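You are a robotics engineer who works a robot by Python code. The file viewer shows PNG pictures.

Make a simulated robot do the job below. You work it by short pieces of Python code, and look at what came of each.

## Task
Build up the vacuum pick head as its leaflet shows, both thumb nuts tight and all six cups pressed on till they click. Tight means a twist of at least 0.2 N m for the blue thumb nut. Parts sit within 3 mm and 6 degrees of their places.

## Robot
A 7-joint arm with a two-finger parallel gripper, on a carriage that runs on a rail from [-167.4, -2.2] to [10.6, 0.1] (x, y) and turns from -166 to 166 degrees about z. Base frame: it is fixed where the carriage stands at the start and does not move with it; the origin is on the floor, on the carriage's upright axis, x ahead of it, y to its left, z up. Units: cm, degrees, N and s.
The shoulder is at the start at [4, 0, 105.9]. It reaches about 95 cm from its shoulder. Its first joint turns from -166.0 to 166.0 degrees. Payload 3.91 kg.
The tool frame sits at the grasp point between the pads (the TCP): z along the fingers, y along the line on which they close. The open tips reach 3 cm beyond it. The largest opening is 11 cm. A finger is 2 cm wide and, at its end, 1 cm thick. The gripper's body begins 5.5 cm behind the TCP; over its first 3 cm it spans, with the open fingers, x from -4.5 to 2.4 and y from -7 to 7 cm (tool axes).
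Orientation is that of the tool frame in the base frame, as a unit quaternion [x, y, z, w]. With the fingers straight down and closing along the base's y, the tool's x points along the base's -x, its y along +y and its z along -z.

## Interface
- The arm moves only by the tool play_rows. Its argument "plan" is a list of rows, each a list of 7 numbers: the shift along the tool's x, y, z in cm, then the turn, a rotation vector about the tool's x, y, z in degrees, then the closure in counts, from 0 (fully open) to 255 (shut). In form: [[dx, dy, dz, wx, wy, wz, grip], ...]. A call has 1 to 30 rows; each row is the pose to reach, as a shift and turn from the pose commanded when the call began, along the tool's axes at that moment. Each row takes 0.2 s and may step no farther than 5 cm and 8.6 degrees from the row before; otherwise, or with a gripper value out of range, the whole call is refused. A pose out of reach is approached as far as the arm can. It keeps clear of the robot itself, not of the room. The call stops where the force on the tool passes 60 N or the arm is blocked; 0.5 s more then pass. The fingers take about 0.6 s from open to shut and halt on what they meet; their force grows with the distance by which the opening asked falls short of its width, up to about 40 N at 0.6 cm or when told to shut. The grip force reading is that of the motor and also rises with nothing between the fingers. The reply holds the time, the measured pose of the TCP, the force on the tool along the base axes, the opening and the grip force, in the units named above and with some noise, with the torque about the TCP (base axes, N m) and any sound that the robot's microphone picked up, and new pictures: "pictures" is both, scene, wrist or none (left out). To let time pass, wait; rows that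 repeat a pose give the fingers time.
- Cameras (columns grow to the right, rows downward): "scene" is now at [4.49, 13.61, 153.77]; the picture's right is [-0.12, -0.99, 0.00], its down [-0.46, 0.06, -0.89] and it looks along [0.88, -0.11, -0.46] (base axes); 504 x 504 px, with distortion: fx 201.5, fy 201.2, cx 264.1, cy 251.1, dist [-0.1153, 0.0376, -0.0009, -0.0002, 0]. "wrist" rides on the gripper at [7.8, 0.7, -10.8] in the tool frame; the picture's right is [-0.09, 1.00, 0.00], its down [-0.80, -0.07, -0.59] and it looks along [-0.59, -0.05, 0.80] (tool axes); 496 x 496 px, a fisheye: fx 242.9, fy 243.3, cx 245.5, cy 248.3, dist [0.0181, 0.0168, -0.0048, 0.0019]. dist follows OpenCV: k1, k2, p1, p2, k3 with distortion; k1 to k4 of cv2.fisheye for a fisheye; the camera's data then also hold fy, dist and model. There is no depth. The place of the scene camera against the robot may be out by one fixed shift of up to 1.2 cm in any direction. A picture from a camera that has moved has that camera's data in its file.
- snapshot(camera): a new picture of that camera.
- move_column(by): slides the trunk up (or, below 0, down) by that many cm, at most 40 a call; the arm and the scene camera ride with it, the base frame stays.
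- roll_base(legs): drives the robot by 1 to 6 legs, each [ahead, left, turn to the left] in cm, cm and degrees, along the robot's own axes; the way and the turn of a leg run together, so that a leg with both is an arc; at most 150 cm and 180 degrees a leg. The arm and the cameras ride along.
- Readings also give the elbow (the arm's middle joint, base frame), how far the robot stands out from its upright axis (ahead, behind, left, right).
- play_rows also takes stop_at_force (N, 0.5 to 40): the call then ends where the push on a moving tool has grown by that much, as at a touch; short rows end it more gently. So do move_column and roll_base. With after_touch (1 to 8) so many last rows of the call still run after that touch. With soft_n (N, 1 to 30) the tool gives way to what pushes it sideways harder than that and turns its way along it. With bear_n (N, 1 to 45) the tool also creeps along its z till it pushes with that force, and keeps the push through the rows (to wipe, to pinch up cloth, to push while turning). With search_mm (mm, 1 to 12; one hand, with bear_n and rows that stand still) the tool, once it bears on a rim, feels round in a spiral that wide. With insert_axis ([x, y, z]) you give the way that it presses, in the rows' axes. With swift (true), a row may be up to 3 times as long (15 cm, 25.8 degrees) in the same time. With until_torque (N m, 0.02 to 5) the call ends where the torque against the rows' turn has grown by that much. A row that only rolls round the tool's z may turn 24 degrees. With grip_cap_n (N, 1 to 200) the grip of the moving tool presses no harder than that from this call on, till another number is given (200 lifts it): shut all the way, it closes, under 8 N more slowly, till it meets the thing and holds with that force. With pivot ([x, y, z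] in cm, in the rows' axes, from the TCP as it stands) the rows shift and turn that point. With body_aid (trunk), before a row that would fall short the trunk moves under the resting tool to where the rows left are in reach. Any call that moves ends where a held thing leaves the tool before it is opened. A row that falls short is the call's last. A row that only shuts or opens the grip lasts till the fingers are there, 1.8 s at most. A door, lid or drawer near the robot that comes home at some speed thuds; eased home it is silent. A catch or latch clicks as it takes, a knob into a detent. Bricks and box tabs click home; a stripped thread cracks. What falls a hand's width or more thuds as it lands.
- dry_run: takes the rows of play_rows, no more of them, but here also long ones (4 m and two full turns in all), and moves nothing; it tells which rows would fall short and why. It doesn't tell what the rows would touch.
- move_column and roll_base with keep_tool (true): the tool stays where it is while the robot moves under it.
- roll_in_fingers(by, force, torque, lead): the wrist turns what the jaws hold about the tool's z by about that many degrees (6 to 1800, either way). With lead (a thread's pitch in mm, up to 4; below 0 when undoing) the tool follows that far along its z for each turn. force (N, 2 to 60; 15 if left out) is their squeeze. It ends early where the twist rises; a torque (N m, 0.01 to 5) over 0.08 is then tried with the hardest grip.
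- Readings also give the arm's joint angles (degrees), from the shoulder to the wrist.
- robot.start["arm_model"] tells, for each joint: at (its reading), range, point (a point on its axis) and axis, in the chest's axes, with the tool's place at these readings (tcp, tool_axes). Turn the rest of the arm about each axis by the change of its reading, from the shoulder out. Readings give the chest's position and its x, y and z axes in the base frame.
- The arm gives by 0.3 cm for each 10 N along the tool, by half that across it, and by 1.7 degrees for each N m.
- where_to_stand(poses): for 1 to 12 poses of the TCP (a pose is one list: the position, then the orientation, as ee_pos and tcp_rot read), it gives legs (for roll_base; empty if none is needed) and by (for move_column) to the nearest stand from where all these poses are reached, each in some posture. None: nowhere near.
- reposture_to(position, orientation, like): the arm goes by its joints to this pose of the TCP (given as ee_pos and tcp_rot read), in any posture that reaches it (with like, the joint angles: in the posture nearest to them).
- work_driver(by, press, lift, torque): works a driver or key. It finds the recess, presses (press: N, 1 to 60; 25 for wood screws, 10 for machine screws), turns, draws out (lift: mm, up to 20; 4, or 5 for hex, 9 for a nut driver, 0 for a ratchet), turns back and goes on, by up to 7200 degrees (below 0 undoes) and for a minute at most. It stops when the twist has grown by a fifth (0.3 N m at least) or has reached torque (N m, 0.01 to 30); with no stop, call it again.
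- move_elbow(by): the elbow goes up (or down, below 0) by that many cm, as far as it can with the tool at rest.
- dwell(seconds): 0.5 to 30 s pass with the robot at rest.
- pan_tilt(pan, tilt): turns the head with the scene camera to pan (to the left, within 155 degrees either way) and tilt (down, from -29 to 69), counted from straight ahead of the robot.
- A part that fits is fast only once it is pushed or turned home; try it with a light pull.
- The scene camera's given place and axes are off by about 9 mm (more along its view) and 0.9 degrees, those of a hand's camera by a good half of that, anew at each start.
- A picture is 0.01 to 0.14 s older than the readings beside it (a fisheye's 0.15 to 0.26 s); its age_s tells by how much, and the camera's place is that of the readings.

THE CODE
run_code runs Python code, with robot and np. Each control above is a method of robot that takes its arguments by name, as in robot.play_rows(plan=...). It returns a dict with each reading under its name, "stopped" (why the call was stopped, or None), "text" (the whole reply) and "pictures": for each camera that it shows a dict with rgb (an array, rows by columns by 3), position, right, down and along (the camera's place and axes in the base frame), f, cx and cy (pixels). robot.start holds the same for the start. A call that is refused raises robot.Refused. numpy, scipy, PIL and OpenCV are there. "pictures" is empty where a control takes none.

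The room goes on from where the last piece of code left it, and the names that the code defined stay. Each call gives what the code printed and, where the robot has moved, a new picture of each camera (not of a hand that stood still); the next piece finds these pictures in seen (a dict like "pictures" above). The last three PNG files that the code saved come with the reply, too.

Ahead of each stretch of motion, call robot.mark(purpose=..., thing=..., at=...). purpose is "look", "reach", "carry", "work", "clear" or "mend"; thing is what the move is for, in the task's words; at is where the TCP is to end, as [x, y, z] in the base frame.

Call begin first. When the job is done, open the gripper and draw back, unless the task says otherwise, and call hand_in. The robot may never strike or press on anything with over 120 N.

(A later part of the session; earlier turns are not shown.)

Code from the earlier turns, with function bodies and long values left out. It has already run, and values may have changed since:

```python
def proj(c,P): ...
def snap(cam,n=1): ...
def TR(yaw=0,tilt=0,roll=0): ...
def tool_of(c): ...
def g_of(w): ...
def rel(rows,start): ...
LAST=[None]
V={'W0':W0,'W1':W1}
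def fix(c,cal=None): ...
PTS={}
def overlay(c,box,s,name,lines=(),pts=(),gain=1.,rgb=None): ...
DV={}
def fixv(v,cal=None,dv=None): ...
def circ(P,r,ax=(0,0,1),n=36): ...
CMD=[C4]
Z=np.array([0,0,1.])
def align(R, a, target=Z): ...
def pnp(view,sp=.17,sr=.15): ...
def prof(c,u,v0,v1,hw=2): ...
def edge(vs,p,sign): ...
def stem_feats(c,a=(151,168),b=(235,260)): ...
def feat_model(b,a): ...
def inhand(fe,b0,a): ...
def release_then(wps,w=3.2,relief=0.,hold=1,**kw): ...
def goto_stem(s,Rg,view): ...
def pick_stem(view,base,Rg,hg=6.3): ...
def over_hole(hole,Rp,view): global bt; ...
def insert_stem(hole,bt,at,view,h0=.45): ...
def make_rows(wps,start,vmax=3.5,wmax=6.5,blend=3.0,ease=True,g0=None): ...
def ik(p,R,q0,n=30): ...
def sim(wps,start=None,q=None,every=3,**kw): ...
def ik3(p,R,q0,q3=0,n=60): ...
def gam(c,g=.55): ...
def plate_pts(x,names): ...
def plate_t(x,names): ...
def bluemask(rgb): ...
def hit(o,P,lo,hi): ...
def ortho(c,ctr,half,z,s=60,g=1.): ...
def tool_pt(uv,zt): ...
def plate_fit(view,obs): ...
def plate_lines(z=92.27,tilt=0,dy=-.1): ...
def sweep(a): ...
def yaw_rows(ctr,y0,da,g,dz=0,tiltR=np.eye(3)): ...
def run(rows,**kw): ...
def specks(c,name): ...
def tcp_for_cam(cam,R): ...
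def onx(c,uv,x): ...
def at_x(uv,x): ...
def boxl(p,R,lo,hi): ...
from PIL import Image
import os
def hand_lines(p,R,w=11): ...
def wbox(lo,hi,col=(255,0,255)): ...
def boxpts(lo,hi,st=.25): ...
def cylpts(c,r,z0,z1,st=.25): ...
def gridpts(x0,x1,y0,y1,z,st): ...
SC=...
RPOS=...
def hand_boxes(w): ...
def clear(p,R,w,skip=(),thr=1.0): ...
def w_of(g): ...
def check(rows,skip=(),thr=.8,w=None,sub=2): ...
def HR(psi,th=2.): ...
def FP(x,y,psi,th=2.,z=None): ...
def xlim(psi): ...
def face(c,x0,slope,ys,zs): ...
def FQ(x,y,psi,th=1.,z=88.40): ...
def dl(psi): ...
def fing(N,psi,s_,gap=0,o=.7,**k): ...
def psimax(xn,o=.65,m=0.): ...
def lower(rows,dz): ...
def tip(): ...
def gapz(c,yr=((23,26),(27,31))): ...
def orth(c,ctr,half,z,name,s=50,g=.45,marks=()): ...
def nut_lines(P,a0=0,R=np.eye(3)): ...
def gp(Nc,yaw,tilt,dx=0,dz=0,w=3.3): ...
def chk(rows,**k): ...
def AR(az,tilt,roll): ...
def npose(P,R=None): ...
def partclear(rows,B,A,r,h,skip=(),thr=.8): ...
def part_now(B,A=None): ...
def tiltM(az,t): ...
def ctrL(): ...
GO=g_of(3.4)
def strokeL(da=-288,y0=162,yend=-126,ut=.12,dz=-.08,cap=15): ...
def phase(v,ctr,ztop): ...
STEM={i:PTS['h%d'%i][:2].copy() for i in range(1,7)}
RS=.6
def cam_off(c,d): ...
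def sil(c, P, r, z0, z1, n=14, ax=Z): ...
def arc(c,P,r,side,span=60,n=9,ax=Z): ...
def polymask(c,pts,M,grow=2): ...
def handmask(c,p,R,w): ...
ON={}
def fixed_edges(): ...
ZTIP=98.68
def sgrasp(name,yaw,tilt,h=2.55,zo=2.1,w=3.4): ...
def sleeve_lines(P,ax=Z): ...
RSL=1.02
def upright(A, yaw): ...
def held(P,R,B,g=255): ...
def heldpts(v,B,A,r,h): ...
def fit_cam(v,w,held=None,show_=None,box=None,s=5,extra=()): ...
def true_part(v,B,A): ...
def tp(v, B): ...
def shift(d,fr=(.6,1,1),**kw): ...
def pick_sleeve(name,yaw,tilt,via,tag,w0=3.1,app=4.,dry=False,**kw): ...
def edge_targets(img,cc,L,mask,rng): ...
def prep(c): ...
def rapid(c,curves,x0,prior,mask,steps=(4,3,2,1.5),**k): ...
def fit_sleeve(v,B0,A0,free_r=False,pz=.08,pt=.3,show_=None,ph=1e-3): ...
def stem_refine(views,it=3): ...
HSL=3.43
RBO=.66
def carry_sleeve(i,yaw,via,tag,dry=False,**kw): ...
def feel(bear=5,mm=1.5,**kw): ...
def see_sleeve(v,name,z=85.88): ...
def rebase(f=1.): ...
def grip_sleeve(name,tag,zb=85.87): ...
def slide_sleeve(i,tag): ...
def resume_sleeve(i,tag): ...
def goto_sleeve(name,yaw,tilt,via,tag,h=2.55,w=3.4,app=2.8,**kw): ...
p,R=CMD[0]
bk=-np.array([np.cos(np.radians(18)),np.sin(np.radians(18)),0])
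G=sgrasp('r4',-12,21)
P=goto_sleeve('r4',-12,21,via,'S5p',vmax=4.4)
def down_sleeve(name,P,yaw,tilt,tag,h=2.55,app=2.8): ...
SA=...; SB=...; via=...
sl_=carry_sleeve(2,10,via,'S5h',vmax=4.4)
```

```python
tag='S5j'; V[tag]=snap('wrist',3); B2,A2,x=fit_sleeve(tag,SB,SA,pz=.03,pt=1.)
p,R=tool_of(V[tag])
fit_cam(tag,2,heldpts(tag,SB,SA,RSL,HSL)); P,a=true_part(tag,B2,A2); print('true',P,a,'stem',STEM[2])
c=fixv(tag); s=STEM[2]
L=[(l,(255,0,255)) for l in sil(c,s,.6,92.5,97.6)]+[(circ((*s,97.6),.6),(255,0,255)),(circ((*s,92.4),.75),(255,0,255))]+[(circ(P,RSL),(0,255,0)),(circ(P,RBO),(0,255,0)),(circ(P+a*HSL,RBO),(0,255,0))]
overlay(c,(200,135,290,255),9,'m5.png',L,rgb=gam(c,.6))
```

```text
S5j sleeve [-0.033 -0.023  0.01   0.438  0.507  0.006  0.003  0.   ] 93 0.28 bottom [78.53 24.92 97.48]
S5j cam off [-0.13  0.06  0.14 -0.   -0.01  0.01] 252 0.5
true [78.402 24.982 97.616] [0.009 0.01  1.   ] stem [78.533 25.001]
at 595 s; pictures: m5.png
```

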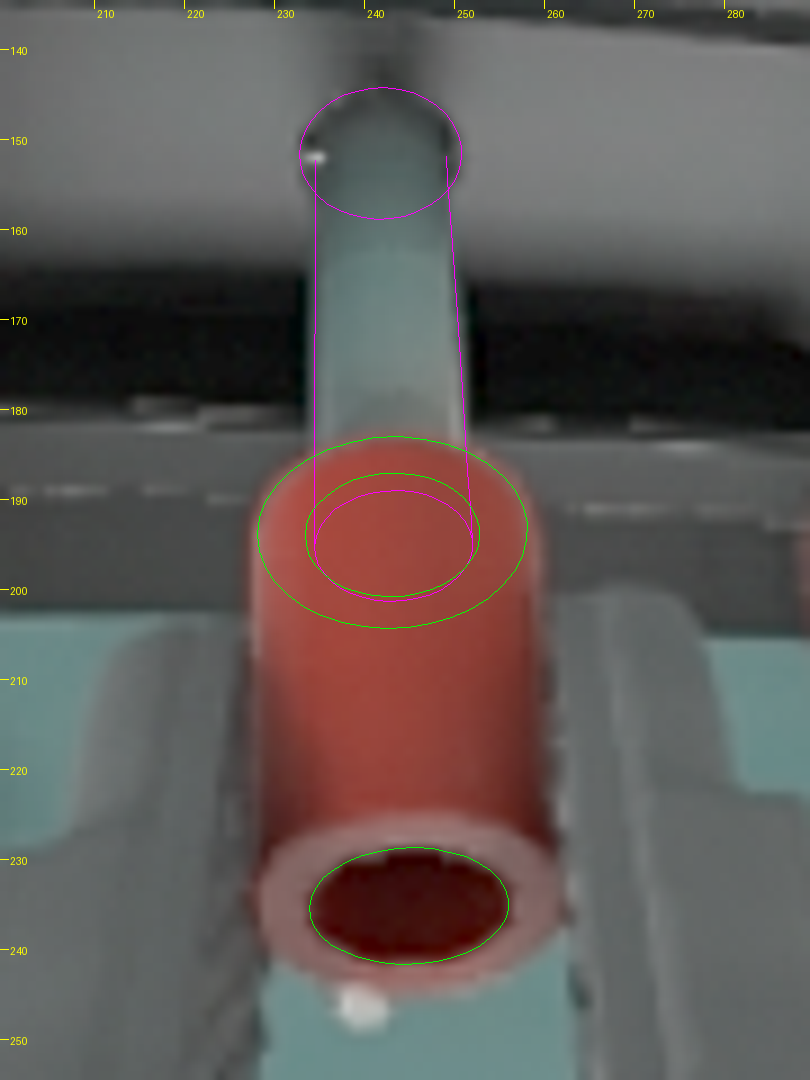

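```python
d=np.r_[STEM[2]-P[:2],0]*1.1; p0=CMD[0][0]+d; H=P[2]-92.45
hs=np.r_[-.1,.1,.35,.8,np.arange(1.3,H-.35,.5),H-.15,H+.05,H+.25]
r=run([(p0-Z*h,CMD[0][1],255) for h in hs],stop_at_force=7,pictures='wrist'); n=tp(tag,B2); print(n)
```

```text
t 598.7 stop None F [-1.1, 1.2, 6.6] T [0.07, 0.04, -0.01] open 1.96 ff 12.3 q [-4.8, 47.7, -4.8, 83.7, -2.1, 28.1, 13.8]
    p [77.863 24.873 96.756] ypr [10.205 20.979 -0.255] rep-cmd [-0.03  0.04  0.22] [ 0.2  0.3 -0. ]
[78.534 25.046 92.423]
at 599 s; pictures: scene, wrist
```

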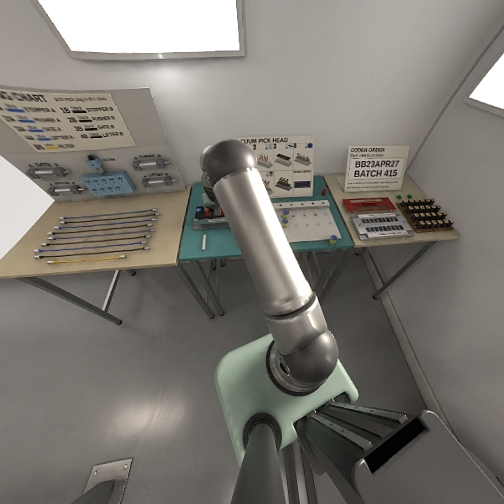

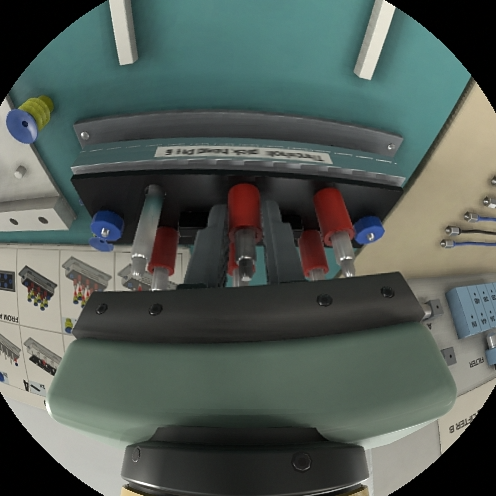

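```python
ON[2]=1; SC['sl2']=cylpts(STEM[2],1.02,92.27,95.85)
P=see_sleeve('S5g','r5'); RPOS['r5']=(96.3,-29.72)
p,R=CMD[0]; bk=-np.array([np.cos(np.radians(10)),np.sin(np.radians(10)),0])
via=[(p+bk*3.8+Z*3.0,R,g_of(3.1)),(np.array([74,15,101.5]),TR(7,24),GO),(np.array([81,-9,100]),TR(-9,33),GO),(np.array([88.3,-25.6,96]),TR(-21,40),GO)]
G=sgrasp('r5',-21,40); wp=via+[(G[0]-G[1][:,2]*5.3,G[1],G[2]),G]
check(make_rows(wp,CMD[0],g0=g_of(3.1),vmax=4.4),thr=1.5); sim(wp,vmax=4.4)
Rp=TR(15,40); Bt=G[1].T@(np.array([*RPOS['r5'],85.87])-G[0])
check([held((*STEM[1],z),Rp,Bt,g_of(3.1)) for z in(99.3,96,92.4)],thr=1.5)
for z in(99.3,92.4): print(ik3(*held((*STEM[1],z),Rp,Bt)[:2],LAST[0]['joint angles']))
```

```text
r5 [ 96.24 -29.81  85.88] 53 0.19
tip+/sl2 0.47@0  tip-/r5 0.60@17  tip-/sl2 0.60@0  tip+/r5 0.65@17  tip+/s2 0.88@0  tip-/s2 1.04@0  fin-/r5 1.18@18  fin+/s2 1.20@0  fin+/r5 1.22@18  tip-/table 1.29@18  fin-/s2 1.31@0  tip-/s1 1.31@2  tip+/table 1.31@18
0 [76.6 24.6 97.6] [-5. 45. -5. 87. -2. 28. 14.] 0.0
3 [ 74.2  15.5 101.3] [  3.  35.  -4. 100.  -2.  21.   9.] 0.0
6 [ 77.5   3.2 100.8] [ 16.  36.  -3. 100.   0.  15.   3.] 0.0
9 [81.1 -9.1 99.9] [29. 41. -1. 94.  2. 12. -1.] 0.0
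12 [ 86.1 -20.7  97.2] [36. 53. -1. 78.  3. 11. -2.] 0.0
15 [ 92.9 -28.4  92.7] [40. 71. -2. 47.  3. 21. -2.] 0.0
18 [ 95.  -29.2  90. ] [40. 81. -2. 31.  3. 28. -1.] 0.0
tip-/s1 0.88@1  fin-/s1 0.96@2  tip+/s1 1.03@1  fin+/s1 1.10@2  tip-/nut1 1.29@2  tip+/plate 1.35@2  tip-/plate 1.35@2  tip+/bar 1.46@2
(array([  4.,  34.,   0., 103.,  -7.,   3.,   7.]), np.float64(0.0))
(array([  4.,  42.,   0., 104.,   3.,  -5.,  -3.]), np.float64(0.0))
at 599 s; pictures: m5.png
```

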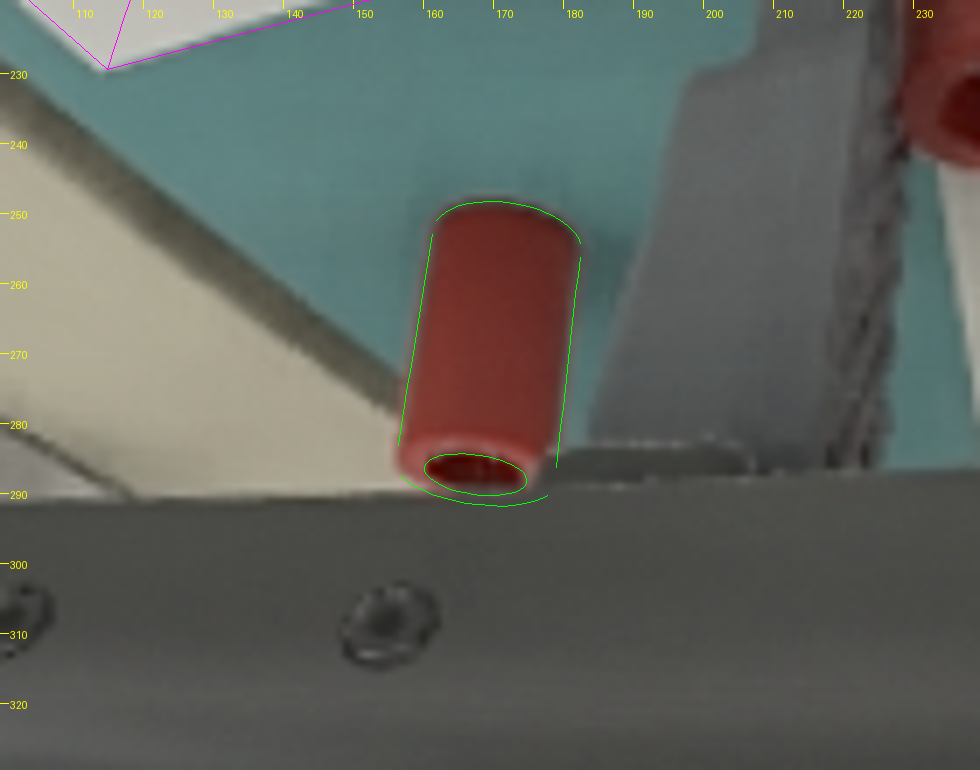

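```python
RPOS['r5']=(96.28,-29.75)
P=goto_sleeve('r5',-21,40,via,'S6p',vmax=4.4)
if P is not None and np.linalg.norm(P[:2]-RPOS['r5'])<.5:
    SB,SA=down_sleeve('r5',P,-21,40,'S6g')
    b0=CMD[0][0]+CMD[0][1]@SB
    via=[(b0+[-.8,.3,5.5],CMD[0][1]),((83,-9,98.5),upright(SA,-9)),((77,10,100.2),upright(SA,8)),((78.1,18.2,100.2),None)]
    carry_sleeve(1,15,via,'S6h',dry=True,vmax=4.4)
```

```text
tip+/sl2 0.47@0  tip-/sl2 0.60@0  tip+/r5 0.61@18  tip-/r5 0.63@18  tip+/s2 0.88@0
18 every row is in reach
t 603.9 stop None F [-0.6, 1.3, 0.8] T [0.0, -0.01, -0.01] open 3.45 ff 0.1 q [40.5, 73.4, -1.3, 44.3, 3.2, 22.3, -2.4]
    p [ 93.503 -28.64   92.132] ypr [-20.36   39.981  -0.104] rep-cmd [ 0.16 -0.02 -0.04] [ 0.6 -0.  -0.1]
r5 [ 96.34 -29.82  85.91] 101 0.27
t 605.0 stop None F [-0.2, -0.3, -0.1] T [-0.01, 0.03, -0.04] open 3.45 ff 0.0 q [40.3, 81.3, -2.2, 30.9, 3.2, 27.9, -1.2]
    p [ 95.024 -29.278  90.011] ypr [-20.911  39.89   -0.026] rep-cmd [-0.06  0.06 -0.04] [ 0.1 -0.1 -0. ]
t 607.1 stop None F [0.1, 0.0, 0.8] T [-0.02, 0.04, -0.05] open 1.99 ff 12.3 q [40.3, 81.3, -2.2, 30.9, 3.2, 27.9, -1.2]
    {'mean force': [-0.09, -0.11, 0.03]}
    p [ 95.014 -29.289  90.   ] ypr [-20.923  39.888  -0.012] rep-cmd [-0.07  0.05 -0.05] [ 0.1 -0.1 -0. ]
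S6g sleeve [-0.237  0.042 -0.079  0.051  0.037 -0.004 -0.002 -0.   ] 93 0.27 bottom [ 96.14 -29.7   85.83]
[1.761 0.021 3.968] [-0.642  0.    -0.767]
all clear
part: {'s1': (0.67, 16)}
17
every row is in reach
at 607 s; pictures: scene, wrist, m5.png
```

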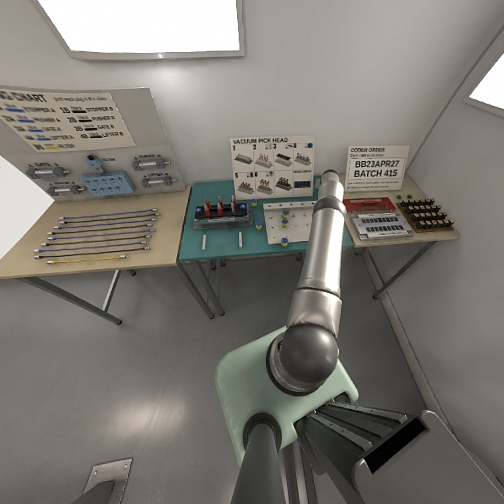

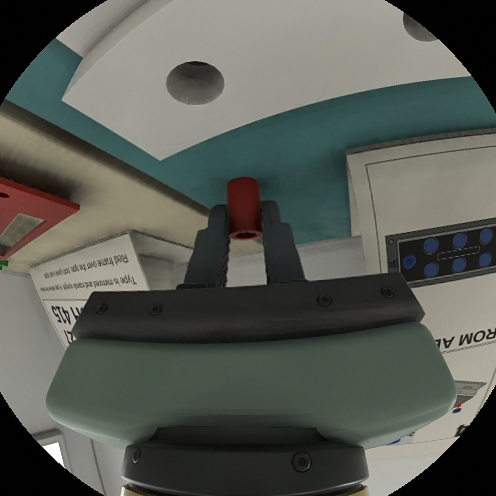

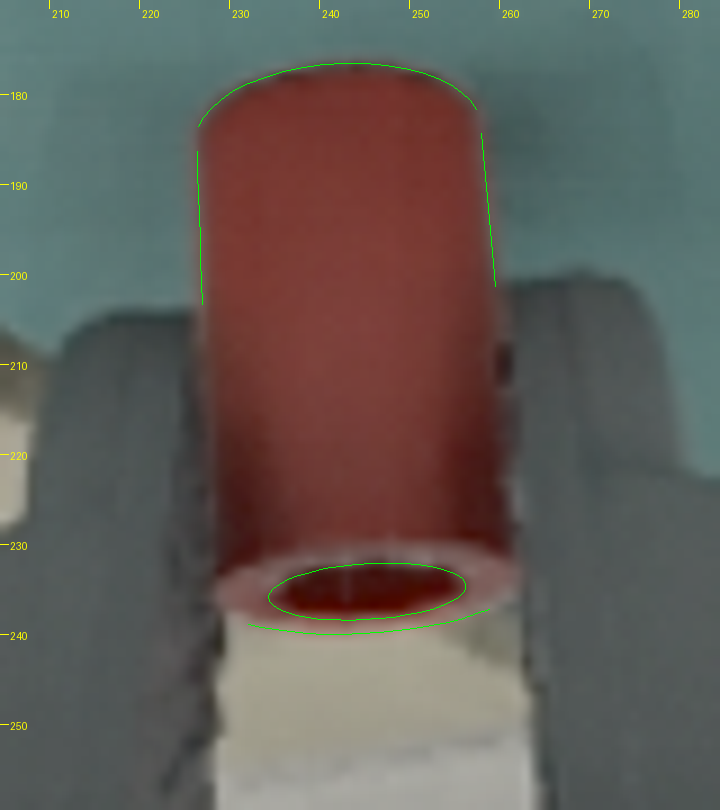

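```python
sl_=carry_sleeve(1,15,via,'S6h',vmax=4.4)
B2,A2,x=fit_sleeve('S6h',SB,SA,pz=.2); print(B2, true_part('S6h',B2,A2))
B3,A3,x=fit_sleeve('S6g',SB,SA,pz=.2); print(B3)
```

```text
all clear
part: {'s1': (0.67, 16)}
17
t 611.0 stop None F [-0.9, 0.0, -0.9] T [0.03, -0.02, -0.01] open 1.99 ff 12.1 q [3.5, 35.0, -1.3, 102.1, 1.5, 3.0, -0.3]
    {'mean force': [-0.42, -0.14, -0.42]}
    p [ 77.665  18.817 103.277] ypr [14.538 39.746  0.16 ] rep-cmd [ 0.29  0.09 -0.2 ] [-0.4 -0.2  0.1]
S6h sleeve [-0.028  0.001 -0.003  0.052 -0.01  -0.004 -0.003 -0.   ] 93 0.31 bottom [78.77 19.14 99.1 ]
S6h cam off [-0.01 -0.03  0.23  0.01 -0.01 -0.01] 274 0.55
true (array([78.797, 19.12 , 99.336]), array([ 0.004, -0.001,  1.   ])) stem [78.527 19.063]
S6h sleeve [ 0.111 -0.007 -0.06   0.095 -0.02  -0.    -0.002 -0.   ] 93 0.26 bottom [78.91 19.17 99.04]
[1.714 0.014 4.085] (array([78.906, 19.141, 99.275]), array([ 0.005, -0.001,  1.   ]))
S6g sleeve [ 0.069 -0.007 -0.034  0.085  0.006 -0.002 -0.002  0.   ] 93 0.29 bottom [ 96.2  -29.73  85.79]
[1.729 0.014 4.038]
at 611 s; pictures: scene, wrist, m5.png
```

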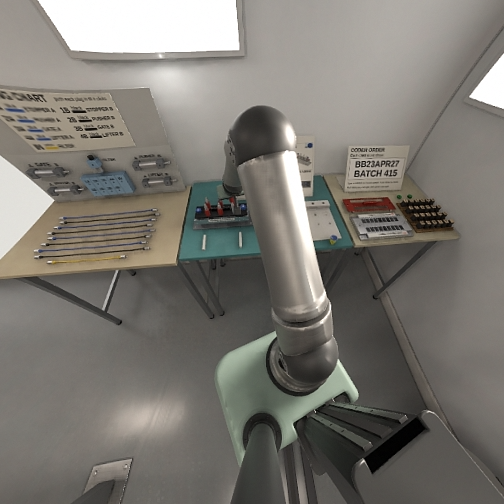

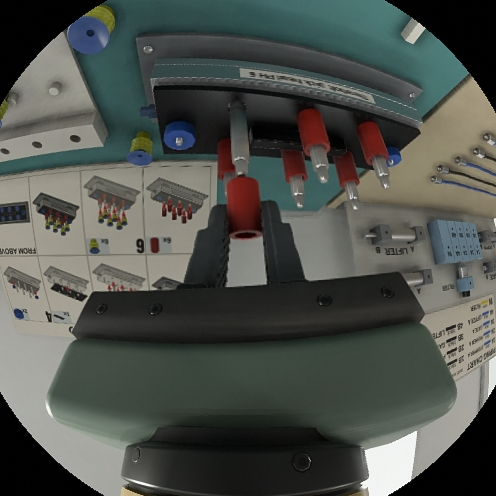

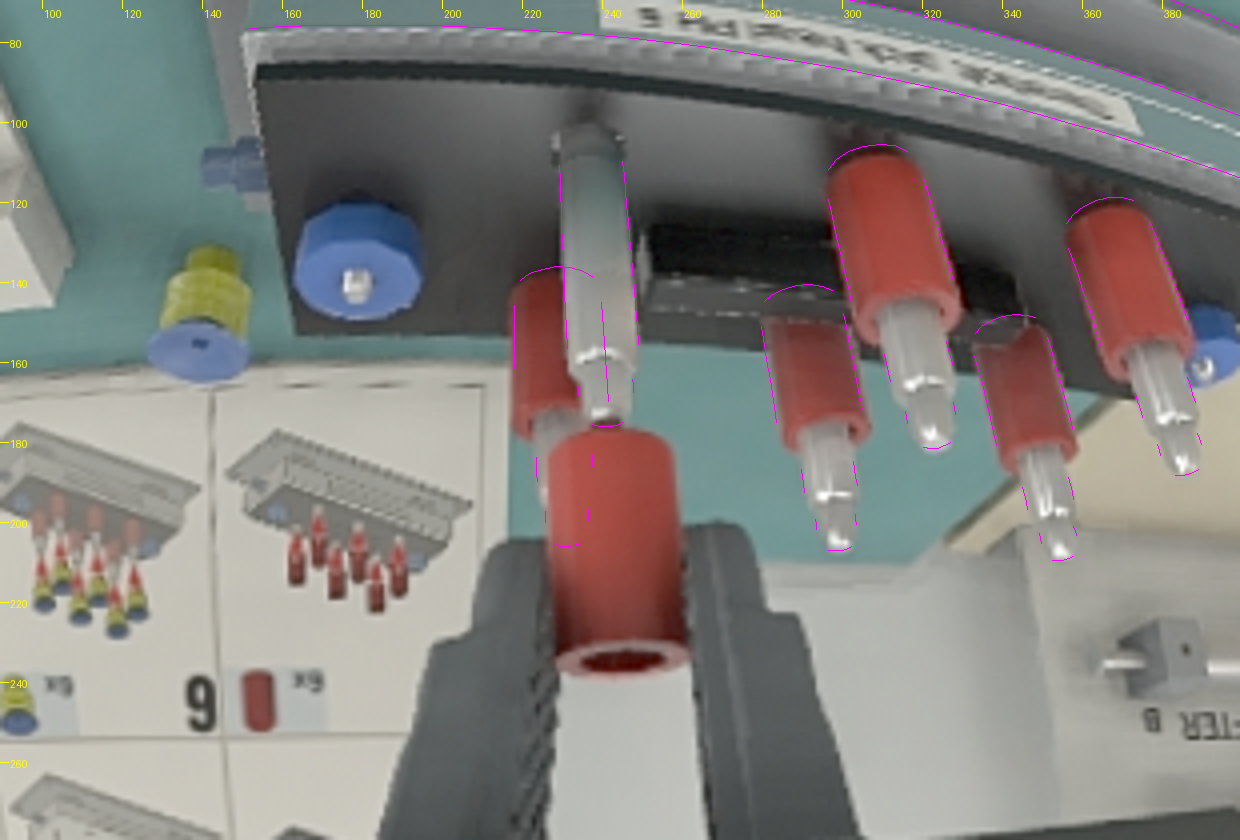

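```python
SB=np.array([1.725,.015,4.05])
def slide2(i,tag,B,gain=1.):
    P,a=true_part(tag,B,SA); d=np.r_[STEM[i]-P[:2],0]*gain; p0=CMD[0][0]+d; H=P[2]-92.45; print('true',P,'corr',d)
    hs=np.r_[.15,.45,.8,1.2,1.6,2.0,np.arange(2.5,H-.35,.5),H-.15,H+.05,H+.25] if P[2]>98.7 else np.r_[-.1,.1,.35,.8,np.arange(1.3,H-.35,.5),H-.15,H+.05,H+.25]
    r=run([(p0-Z*h,CMD[0][1],255) for h in hs],stop_at_force=7,pictures='wrist'); n=tp(tag,B); print(n); return n
n=slide2(1,'S6h',SB,.95)
V['S6i']=snap('wrist',3); B2,A2,x=fit_sleeve('S6i',SB,SA,pz=.03,pt=1.)
fit_cam('S6i',2,heldpts('S6i',SB,SA,RSL,HSL),show_='m5.png',box=(130,70,440,290),s=4); print(true_part('S6i',SB,SA),STEM[1])
```

```text
true [78.876 19.134 99.295] corr [-0.332 -0.068  0.   ]
t 614.7 stop None F [1.0, -0.8, 5.5] T [0.01, -0.06, 0.02] open 1.99 ff 12.8 q [3.6, 41.8, -1.0, 103.5, 1.5, -5.6, -0.3]
    p [77.314 18.861 96.751] ypr [14.489 40.257  0.201] rep-cmd [0.27 0.2  0.37] [-0.5  0.3  0.2]
[78.561 19.189 92.781]
S6i sleeve [ 0.003  0.005  0.004 -0.276  0.104  0.004  0.002 -0.   ] 76 0.4 bottom [78.57 19.22 92.55]
S6i cam off [-0.02 -0.12 -0.12 -0.    0.01 -0.  ] 185 0.48
(array([78.547, 19.093, 92.422]), array([-0.005, -0.003,  1.   ])) [78.527 19.063]
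at 615 s; pictures: scene, wrist, m5.png
```

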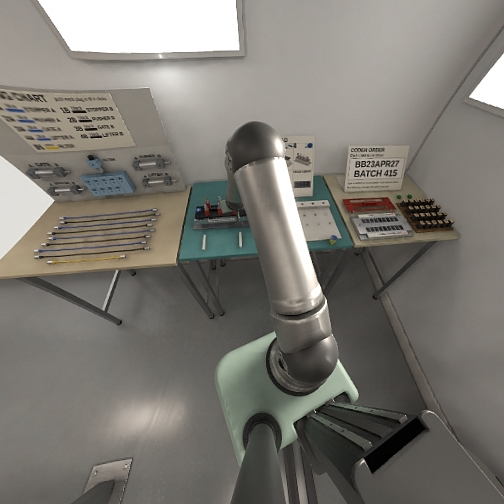

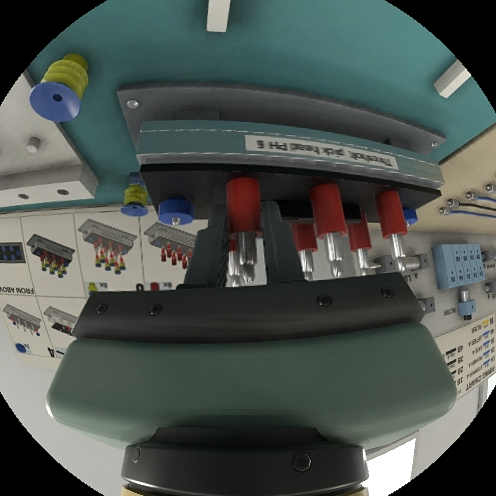

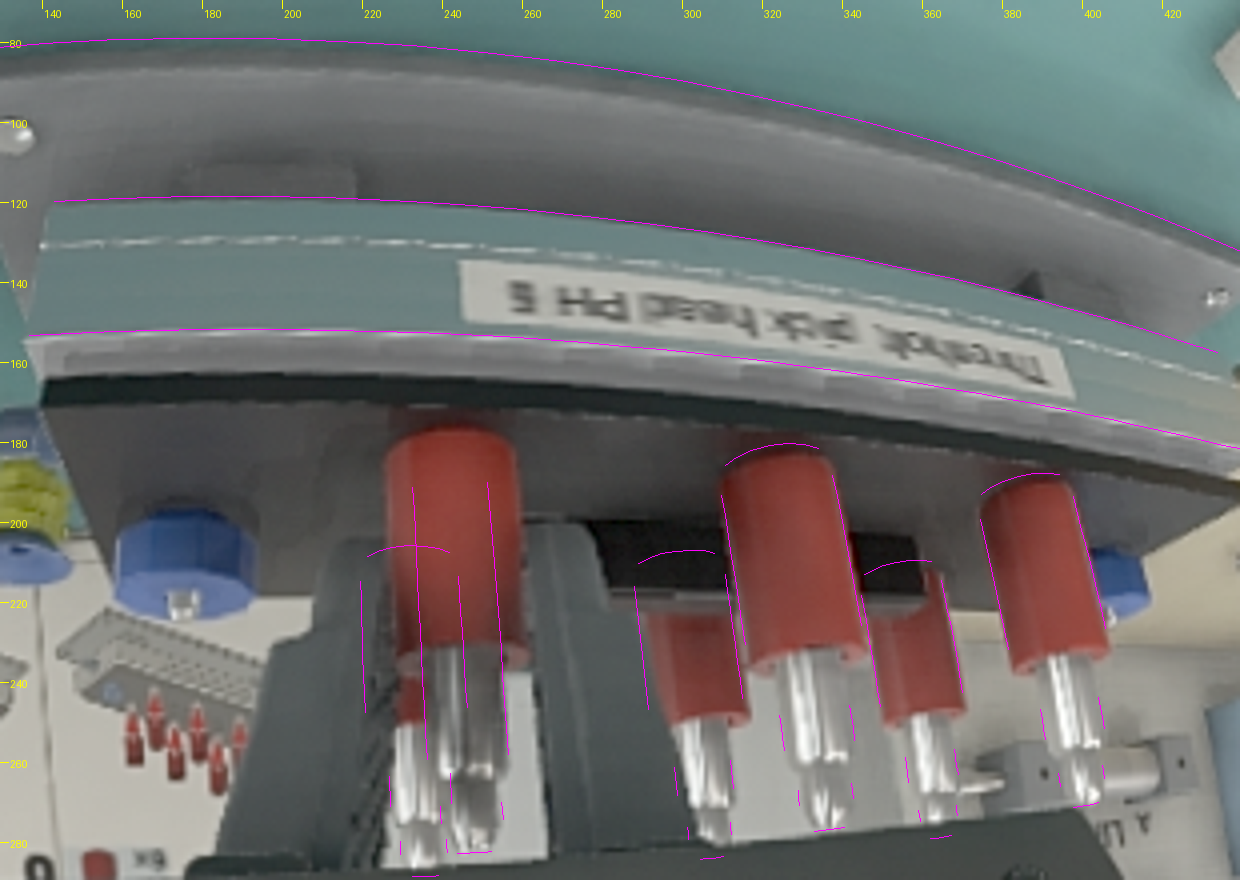

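```python
ON[1]=1; SC['sl1']=cylpts(STEM[1],1.02,92.27,95.85); ZPL=92.42
def cup_lines(P,prof,ax=Z,col=(255,0,255)):
    P=np.array(P,float); return [(circ(P+ax*h,r,tuple(ax)),col) for r,h in prof]
prof=[(.72,0),(1.2,1.25),(1.2,1.8),(1.2,2.35),(1.65,3.6),(.3,3.17)]
items=[]
def cupview(v,name,s=9,half=42,pr=None,zb=85.87):
    c=fixv(v); P=np.array([PTS[name][0],PTS[name][1],zb]); u=proj(c,P+Z*2)[0].astype(int)
    overlay(c,(u[0]-half,u[1]-half,u[0]+half,u[1]+half),s,'_t.png',cup_lines(P,pr or prof),rgb=gam(c,.6)); im=Image.open('_t.png').copy(); os.remove('_t.png'); return im
def side(ims,name):
    M=Image.new('RGB',(sum(i.width for i in ims),max(i.height for i in ims))); x=0
    for i in ims: M.paste(i,(x,0)); x+=i.width
    M.save(name)
side([cupview('S6i','c2'),cupview('S3g','c5')],'m5.png')
side([cupview('S1g','c4',s=12,half=30,zb=86.45),cupview('S6h','c1',s=14,half=26)],'m6.png')
for v in V:
    c=fixv(v)
    for n in('c1','c2','c3','c4','c5','c6'):
        d=PTS[n]-c['position']; u=proj(c,PTS[n])[0]; el=np.degrees(np.arcsin(-d[2]/np.linalg.norm(d)))
        if el<32 and np.linalg.norm(d)<24 and 10<u[0]<486 and 10<u[1]<278: print(v,n,np.round(u),round(np.linalg.norm(d),1),round(el))
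```

```text
W14g c4 [443. 196.] 23.6 29
W17i c2 [23. 86.] 14.5 30
W17bi c2 [ 18. 117.] 14.1 25
S1g c4 [ 78. 272.] 21.8 27
S3g c6 [110. 277.] 21.4 29
at 615 s; pictures: m5.png, m6.png
```

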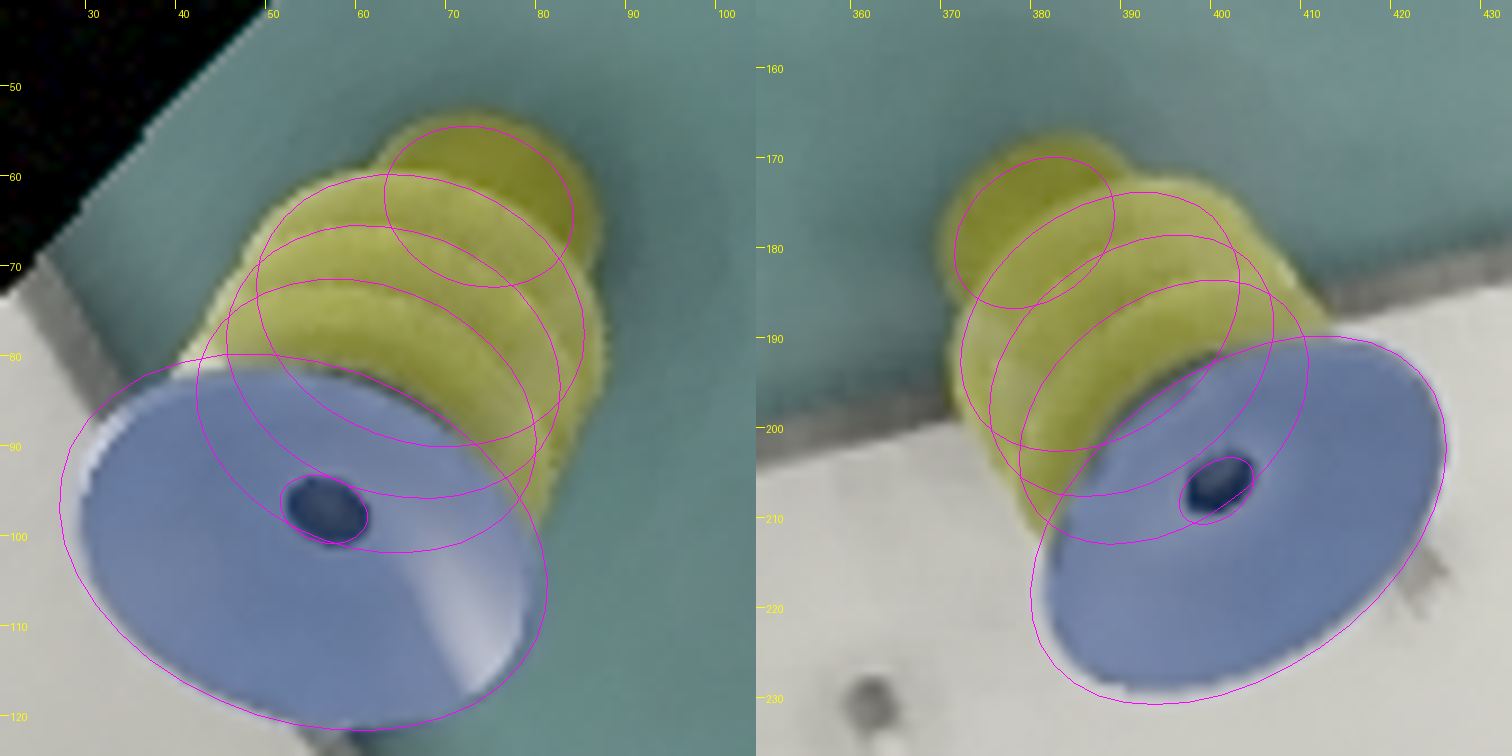

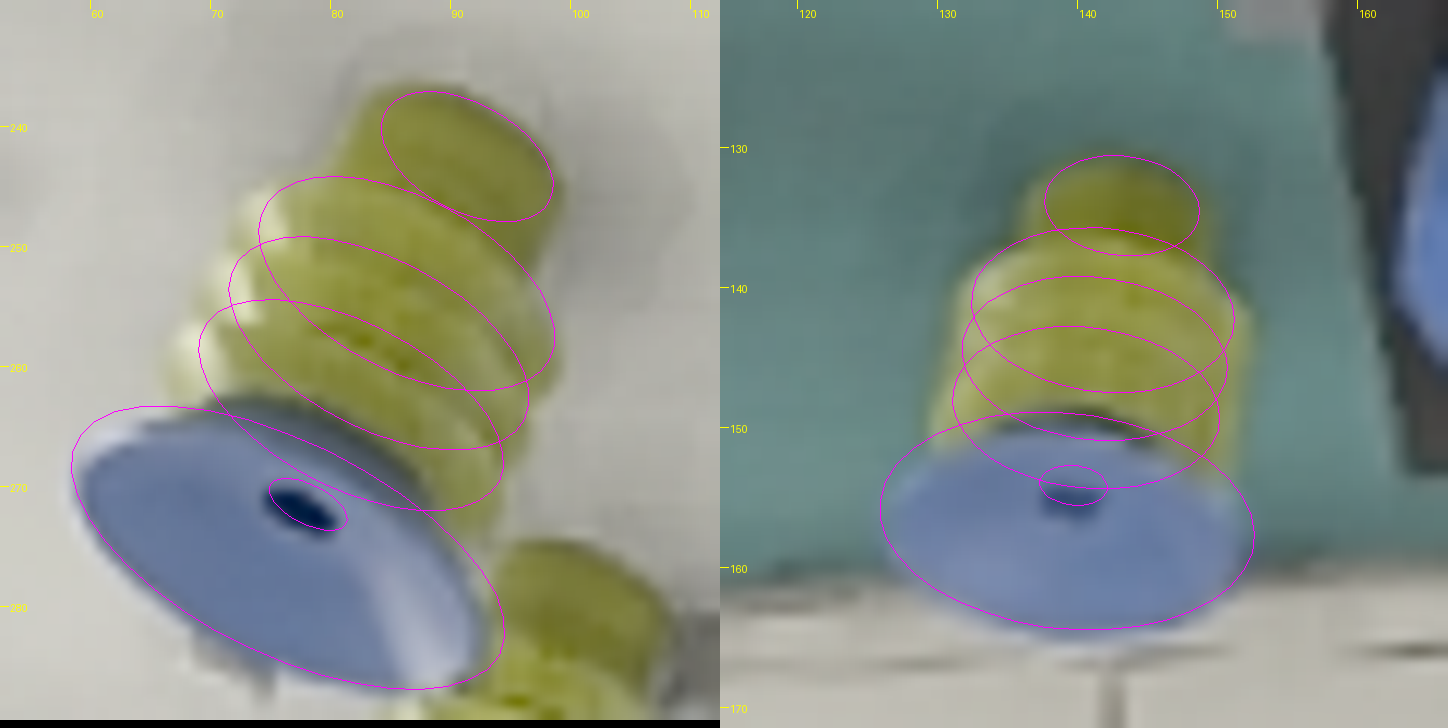

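```python
CP=dict(rn=.85,rb=1.33,rl=1.56,hl=3.62,hh=3.18,rh=.27,hb=1.35)
def cup_curves(c,P,a,q=None,inhand=False):
    q=CP if q is None else q; P=np.array(P,float); v=c['position']-(P+a*q['hl']); el=np.degrees(np.arcsin(v@a/np.linalg.norm(v)))
    L=[(arc(c,P+a*q['hl'],q['rl'],-1,115,34,a),1,None),(arc(c,P,q['rn'],1,80,18,a),1,None)]
    L+=[(l,1,None) for l in sil(c,P,q['rn'],.05,max(.15,.95-1.1*np.tan(np.radians(el+12))),5,a)]
    if el>22: L+=[(circ(P+a*q['hh'],q['rh'],tuple(a),n=14),1,None)]
    if not inhand: L+=[(l,.6,None) for l in sil(c,P,q['rb'],q['hb'],2.3,8,a)]
    return L
CZ={'c1':85.87,'c2':85.87,'c5':85.87,'c6':85.87,'c3':86.45,'c4':86.45}
def see_cup(v,name,c=None,free=False,pz=.08,show_=None,P0=None,w=None):
    c=fixv(v) if c is None else c; P0=np.array([PTS[name][0],PTS[name][1],CZ[name]]) if P0 is None else P0
    p,R=tool_of(V[v]); M=handmask(fix(V[v],None),p,R,LAST[0]['opening'] if w is None else w); ks=['rn','rb','rl','hl','hh']
    def curves(x): 
        q=dict(CP); q.update({k:CP[k]+x[3+j] for j,k in enumerate(ks)}); return c,cup_curves(c,P0+x[:3],Z,q)
    x,inf=rapid(c,curves,np.zeros(8),np.r_[[.08,.08,.03] if free else [.5,.5,pz],[.15 if free else .005]*5],M,steps=(5,4,3,2,1.5))
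    print(v,name,np.round(P0+x[:3],2),{k:round(float(CP[k]+x[3+j]),3) for j,k in enumerate(ks)} if free else '',inf['n'],inf['med'])
    if show_:
        u=proj(c,P0+Z*2)[0].astype(int); overlay(c,(u[0]-55,u[1]-50,u[0]+55,u[1]+50),8,show_,[(l[0],(255,0,255)) for l in curves(x)[1]],rgb=gam(c,.6))
    return P0+x[:3]
for v,n,w in(('S6i','c2',2),('S1h','c2',2),('S1i','c2',2),('W45','c2',3.7),('W45','c1',3.7),('S1h','c1',2),('S6h','c1',2),('S5j','c2',2),('S1g','c5',2),('S3g','c5',2),('W16','c6',4),('W28','c1',3.3),('W28','c2',3.3)): see_cup(v,n,free=True,w=w)
orth(fixv('W47'),(76,-3),8,87.45,'m5.png',s=45,g=.8,marks=[(PTS['c3'][:2],.85),(PTS['c4'][:2],.85)])
for v in('W3','W8','W4','W10'):
    print(v,proj(fixv(v),PTS['c3']))
```

```text
S6i c2 [73.6   7.94 85.88] {'rn': 0.891, 'rb': 1.336, 'rl': 1.507, 'hl': 3.665, 'hh': 3.136} 93 0.18
S1h c2 [73.53  7.9  85.87] {'rn': 1.005, 'rb': 1.398, 'rl': 1.591, 'hl': 3.664, 'hh': 3.152} 93 0.28
S1i c2 [73.53  7.88 85.87] {'rn': 0.854, 'rb': 1.342, 'rl': 1.589, 'hl': 3.655, 'hh': 3.186} 75 0.41
W45 c2 [73.55  7.99 85.87] {'rn': 1.112, 'rb': 1.465, 'rl': 1.56, 'hl': 3.676, 'hh': 3.165} 93 0.39
W45 c1 [89.67  9.13 85.87] {'rn': 0.894, 'rb': 1.339, 'rl': 1.596, 'hl': 3.563, 'hh': 3.136} 93 0.3
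S1h c1 [89.71  9.   85.88] {'rn': 0.91, 'rb': 1.359, 'rl': 1.569, 'hl': 3.622, 'hh': 3.202} 92 0.29
S6h c1 [89.72  8.99 85.88] {'rn': 0.831, 'rb': 1.32, 'rl': 1.592, 'hl': 3.694, 'hh': 3.286} 93 0.23
S5j c2 [73.54  7.84 85.88] {'rn': 0.877, 'rb': 1.345, 'rl': 1.583, 'hl': 3.662, 'hh': 3.2} 93 0.25
S1g c5 [62.55 -2.58 85.88] {'rn': 0.885, 'rb': 1.342, 'rl': 1.591, 'hl': 3.614, 'hh': 3.172} 93 0.23
S3g c5 [62.51 -2.47 85.87] {'rn': 0.899, 'rb': 1.331, 'rl': 1.59, 'hl': 3.577, 'hh': 3.123} 93 0.14
W16 c6 [ 62.23 -24.56  85.87] {'rn': 0.765, 'rb': 1.347, 'rl': 1.589, 'hl': 3.579, 'hh': 3.125} 93 0.31
W28 c1 [89.62  9.02 85.87] {'rn': 1.326, 'rb': 1.547, 'rl': 1.598, 'hl': 3.619, 'hh': 3.243} 85 0.27
W28 c2 [73.55  7.91 85.87] {'rn': 0.913, 'rb': 1.336, 'rl': 1.612, 'hl': 3.591, 'hh': 3.114} 93 0.23
W3 [[ 148.012 -102.45 ]]
W8 [[163.876  30.489]]
W4 [[158.277 141.736]]
W10 [[360.142  31.606]]
at 615 s; pictures: m5.png
```

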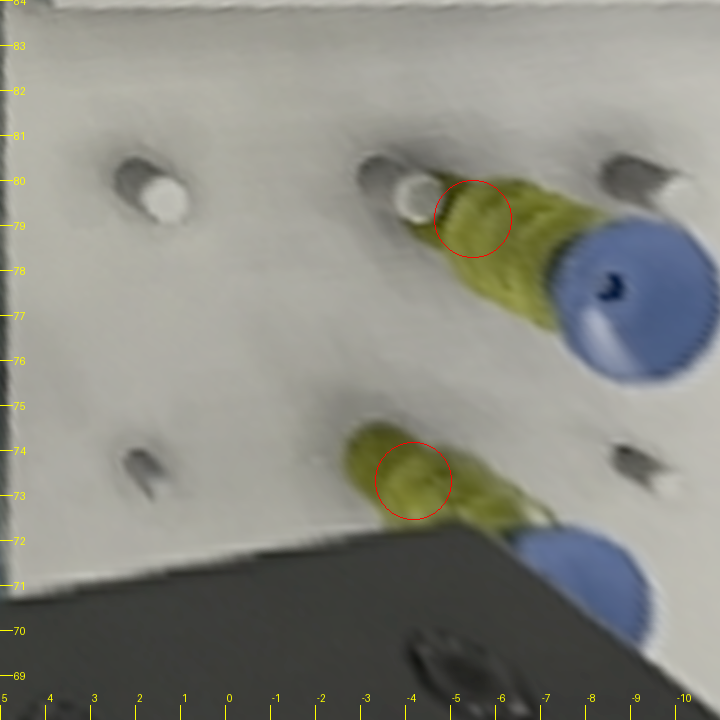

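```python
CP.update(rn=.89,rb=1.34,rl=1.59,hl=3.62,hh=3.16)
CPOS={'c1':(89.69,9.02),'c2':(73.55,7.91),'c3':(79.13,-5.51),'c4':(73.31,-4.19),'c5':(62.53,-2.52),'c6':(62.24,-24.57)}
def cuppts(P):
    P=np.array(P,float); return np.vstack([cylpts(P,.89,P[2],P[2]+1.1),cylpts(P,1.34,P[2]+1.1,P[2]+2.7),cylpts(P,1.59,P[2]+3.5,P[2]+3.62)])
for k,v in CPOS.items(): SC[k]=cuppts((*v,CZ[k]))
SC['pegs']=np.vstack([cylpts((79.55,y),.5,86.4,87.55) for y in np.arange(1.3,-28,-5.6)]+[cylpts((73.33,y),.3,86.4,87.5) for y in np.arange(1.4,-28,-5.6)]+[cylpts((66.2,y),.3,86.4,87.5) for y in(1.4,-4.2)])
def cgrasp(P,yaw,tilt=48,he=2.35,s=.9,w=4.2):
    R=TR(yaw,tilt); tipc=np.array(P,float)+Z*he+s*R[:,2]+R[:,0]; return (tipc-3*R[:,2],R,g_of(w))
q0=LAST[0]['joint angles']
CY={'c2':6,'c1':26,'c4':-5,'c3':35,'c5':-5,'c6':-28}
for k,y in CY.items():
    G=cgrasp((*CPOS[k],CZ[k]),y); print(k,y,ik3(G[0],G[1],q0),robot.dry_run(plan=rel([G],CMD[0]))['text']); check([G],thr=1.3)
for i in STEM:
    az=np.degrees(np.arctan2(STEM[i][1]-1.5,STEM[i][0]-14.7))
    print(i,round(az),[ik3(*cgrasp((*STEM[i],z),az)[:2],q0)[0].tolist() for z in(100,97.6)]); check([cgrasp((*STEM[i],97.6),az)],thr=1.3)
```

```text
c2 6 (array([ 14.,  47.,   0., 121.,   0., -36.,  -0.]), np.float64(0.0)) every row is in reach
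tip+/table 0.36@0  tip-/table 0.47@0  tip+/c2 0.76@0  tip-/c2 0.76@0  tip-/tray 0.82@0  fin+/c2 0.94@0  fin-/c2 0.94@0
c1 26 (array([ 20.,  60.,   0.,  83., -67., -21.,  47.]), np.float64(0.0)) every row is in reach
fin-/rack 0.11@0  tip+/table 0.35@0  tip-/table 0.36@0  tip+/base 0.65@0  tip-/rack 0.73@0  tip-/c1 0.76@0  tip+/c1 0.76@0  fin+/c1 0.94@0  fin-/c1 0.95@0  cam/tray 1.04@0
c4 -5 (array([ 26.,  46.,   0., 122.,  -1., -36.,   0.]), np.float64(0.0)) every row is in reach
tip+/tray 0.26@0  tip-/tray 0.26@0  tip+/c4 0.76@0  tip-/c4 0.76@0  tip+/table 0.91@0  fin-/c4 0.94@0  fin+/c4 0.94@0  tip-/table 0.97@0  cam/c5 1.17@0
c3 35 (array([ 39.,  54.,   0.,  99., -83., -37.,  38.]), np.float64(0.0)) every row is in reach
fin+/c4 -0.59@0  tip+/tray 0.27@0  tip-/tray 0.28@0  tip-/pegs 0.38@0  tip+/c4 0.49@0  tip-/c3 0.76@0  tip+/c3 0.77@0  tip+/table 0.92@0  tip-/table 0.94@0  fin+/c3 0.94@0  fin-/c3 0.95@0  fin-/pegs 1.05@0  tip+/pegs 1.05@0
c5 -5 (array([ 25.,  44.,   0., 140.,   0., -51.,   0.]), np.float64(0.0)) every row is in reach
tip-/table 0.33@0  tip+/table 0.38@0  tip+/c5 0.76@0  tip-/c5 0.76@0  fin-/c5 0.94@0  fin+/c5 0.94@0  tip+/tray 1.11@0
c6 -28 (array([ 49.,  45.,   0., 129.,  -1., -42.,   0.]), np.float64(0.0)) every row is in reach
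tip-/table 0.33@0  tip+/table 0.37@0  tip+/tray 0.45@0  tip-/c6 0.76@0  tip+/c6 0.76@0  fin+/c6 0.95@0  fin-/c6 0.95@0
1 15 [[5.0, 34.0, 0.0, 110.0, -0.0, -11.0, 0.0], [5.0, 36.0, 0.0, 110.0, -0.0, -14.0, 0.0]]
all clear
2 20 [[-0.0, 36.0, 0.0, 106.0, -0.0, -9.0, 0.0], [-0.0, 38.0, 0.0, 106.0, -0.0, -12.0, 0.0]]
all clear
3 25 [[-5.0, 38.0, 0.0, 101.0, -0.0, -7.0, 0.0], [-5.0, 40.0, 0.0, 101.0, -0.0, -10.0, 0.0]]
all clear
4 14 [[6.0, 39.0, 0.0, 100.0, -0.0, -6.0, 0.0], [6.0, 41.0, 0.0, 100.0, -0.0, -9.0, 0.0]]
all clear
5 19 [[1.0, 41.0, 0.0, 96.0, -0.0, -5.0, 0.0], [1.0, 43.0, 0.0, 96.0, -0.0, -7.0, 0.0]]
all clear
6 23 [[-3.0, 43.0, 0.0, 91.0, -0.0, -2.0, 0.0], [-3.0, 45.0, 0.0, 91.0, -0.0, -5.0, 0.0]]
all clear
at 615 s; pictures: scene, wrist
```

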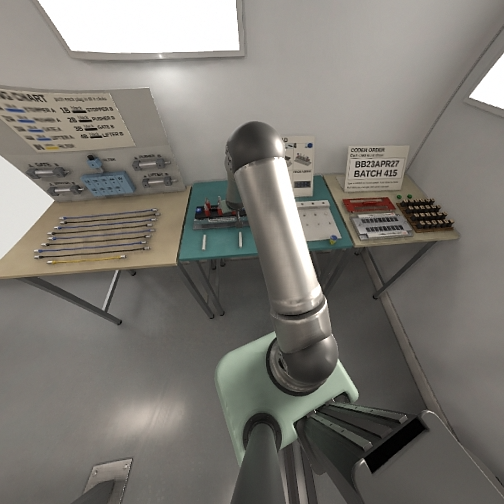

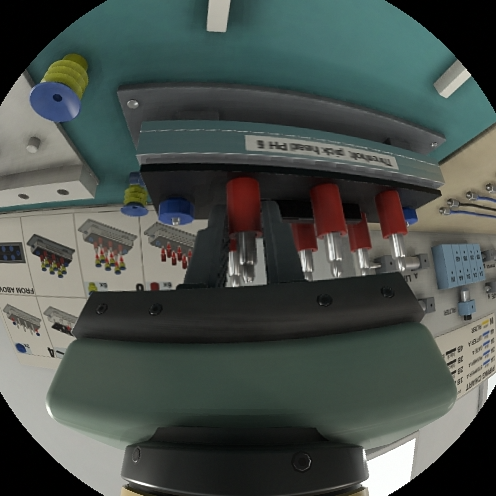

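```python
ZCUP=97.6
def fit_cam(v,w,held=None,show_=None,box=None,s=5,extra=(),quiet=False):
    c=fix(V[v],None); p,R=tool_of(V[v]); M=handmask(c,p,R,w)
    if held is not None: M=polymask(c,held,M)
    order=sorted(STEM,key=lambda i:np.linalg.norm(STEM[i]-c['position'][:2])); occ={}; m=np.zeros_like(M); bar=polymask(c,SC['bar']+Z*.15,np.zeros_like(M),2)
    for i in order:
        occ[i]=m|bar if i>3 else m.copy(); m=polymask(c,cylpts(STEM[i],.6,92.4,98.7,.5),m,1); m=polymask(c,cylpts(STEM[i],RSL,92.4,95.85,.5),m,1)
        if ON.get(i,0)>=2:
            cp=cuppts((*STEM[i],ZCUP)); m=polymask(c,cp,m,1)
    def curves(x):
        cc=cam_off(c,x); L=[]
        for i in STEM:
            P=STEM[i]; on=ON.get(i,0)
            L+=[(l,.8,occ[i]) for l in sil(cc,P,RS,96.4,97.35 if on<2 else 97.0,5)]
            if on<2: L+=[(l,.8,occ[i]) for l in sil(cc,P,.45,97.9,98.25,3)]+[(arc(cc,(P[0],P[1],ZTIP),.33,-1,50,5),1.2,occ[i])]
            L+=[(l,.7,occ[i]) for l in sil(cc,P,RSL,92.8,95.6,8)]+[(arc(cc,(P[0],P[1],ZPL),RSL,1,55,7),.8,occ[i])]
        L+=[(l,.5,m) for l in fixed_edges()]
        return cc,L
    x,inf=rapid(c,curves,np.zeros(6),np.r_[[.2]*3,[.08]*3],M,steps=(5,4,3,2,1.5)); DV[v]=x
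    if not quiet: print(v,'cam off',np.round(x,2),inf['n'],inf['med'],'sd',np.round(inf['sd'][:3],2))
    if show_:
        cc,L=curves(x); overlay(cc,box or (60,60,440,300),s,show_,[(l[0],(255,0,255)) for l in L]+list(extra),rgb=gam(c,.6))
    return x
fit_cam('S6i',2,heldpts('S6i',SB,SA,RSL,HSL)); print(true_part('S6i',SB,SA)[0])
GC=g_of(4.2)
G=cgrasp((*CPOS['c2'],85.87),6); pre=G[0]-G[1][:,2]*3.2
p,R=CMD[0]
wp=[(p-R[:,2]*3.2+np.array([-1.6,-.4,0]),R,g_of(3.3)),(np.array([69.3,12,96.5]),TR(10,45),GC),(pre-G[1][:,2]*2,G[1],GC),(pre,G[1],GC)]
rows=make_rows(wp,CMD[0],g0=g_of(3.1)); check(rows+[G],thr=1.2); print(len(rows),robot.dry_run(plan=rel(rows+[G],CMD[0]))['text'])
```

```text
S6i cam off [-0.03 -0.14 -0.14 -0.    0.01 -0.01] 192 0.45 sd [0.05 0.04 0.04]
[78.536 19.07  92.408]
tip+/table 0.36@10  tip-/table 0.47@10  tip-/sl1 0.55@0  tip+/sl1 0.56@0  tip+/c2 0.76@10  tip-/c2 0.76@10  tip-/tray 0.82@10  tip-/s1 0.90@0  fin+/c2 0.94@10  fin-/c2 0.94@10  tip+/s1 1.06@0
10 every row is in reach
at 615 s; pictures: scene, wrist
```

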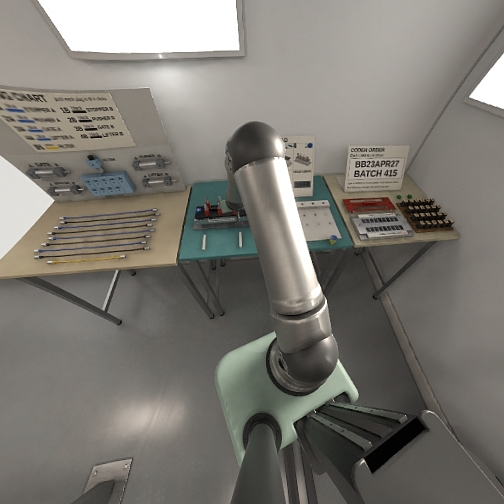

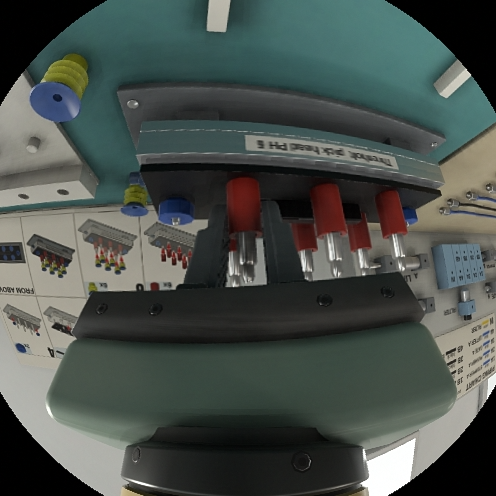

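```python
robot.mark(purpose='reach',thing='cup',at=[float(x) for x in G[0]])
r=release_then(wp,w=3.1,hold=2)
V['C1p']=snap('wrist',3)
P=see_cup('C1p','c2',show_='m5.png',P0=np.array([*CPOS['c2'],85.87]))
fit_cam('C1p',4.2,cuppts(P),show_='m6.png',box=(220,140,496,300),s=5); Pt=see_cup('C1p','c2',P0=np.array([*CPOS['c2'],85.87]))
```

```text
t 618.1 stop None F [0.1, 0.3, -0.4] T [0.0, -0.02, 0.02] open 4.17 ff 0.0 q [11.1, 43.1, -2.5, 125.3, -0.3, -36.2, 2.4]
    {'mean force': [0.04, -0.11, -0.01]}
    p [69.294  7.519 90.837] ypr [ 5.818 47.799 -0.084] rep-cmd [ 0.33  0.09 -0.19] [-0.2 -0.2 -0.1]
C1p c2 [73.65  7.82 85.98]  75 0.4
C1p cam off [-0.18  0.02 -0.    0.   -0.    0.01] 127 0.54 sd [0.12 0.1  0.05]
C1p c2 [73.51  7.84 85.97]  75 0.38
at 618 s; pictures: scene, wrist, m5.png, m6.png
```

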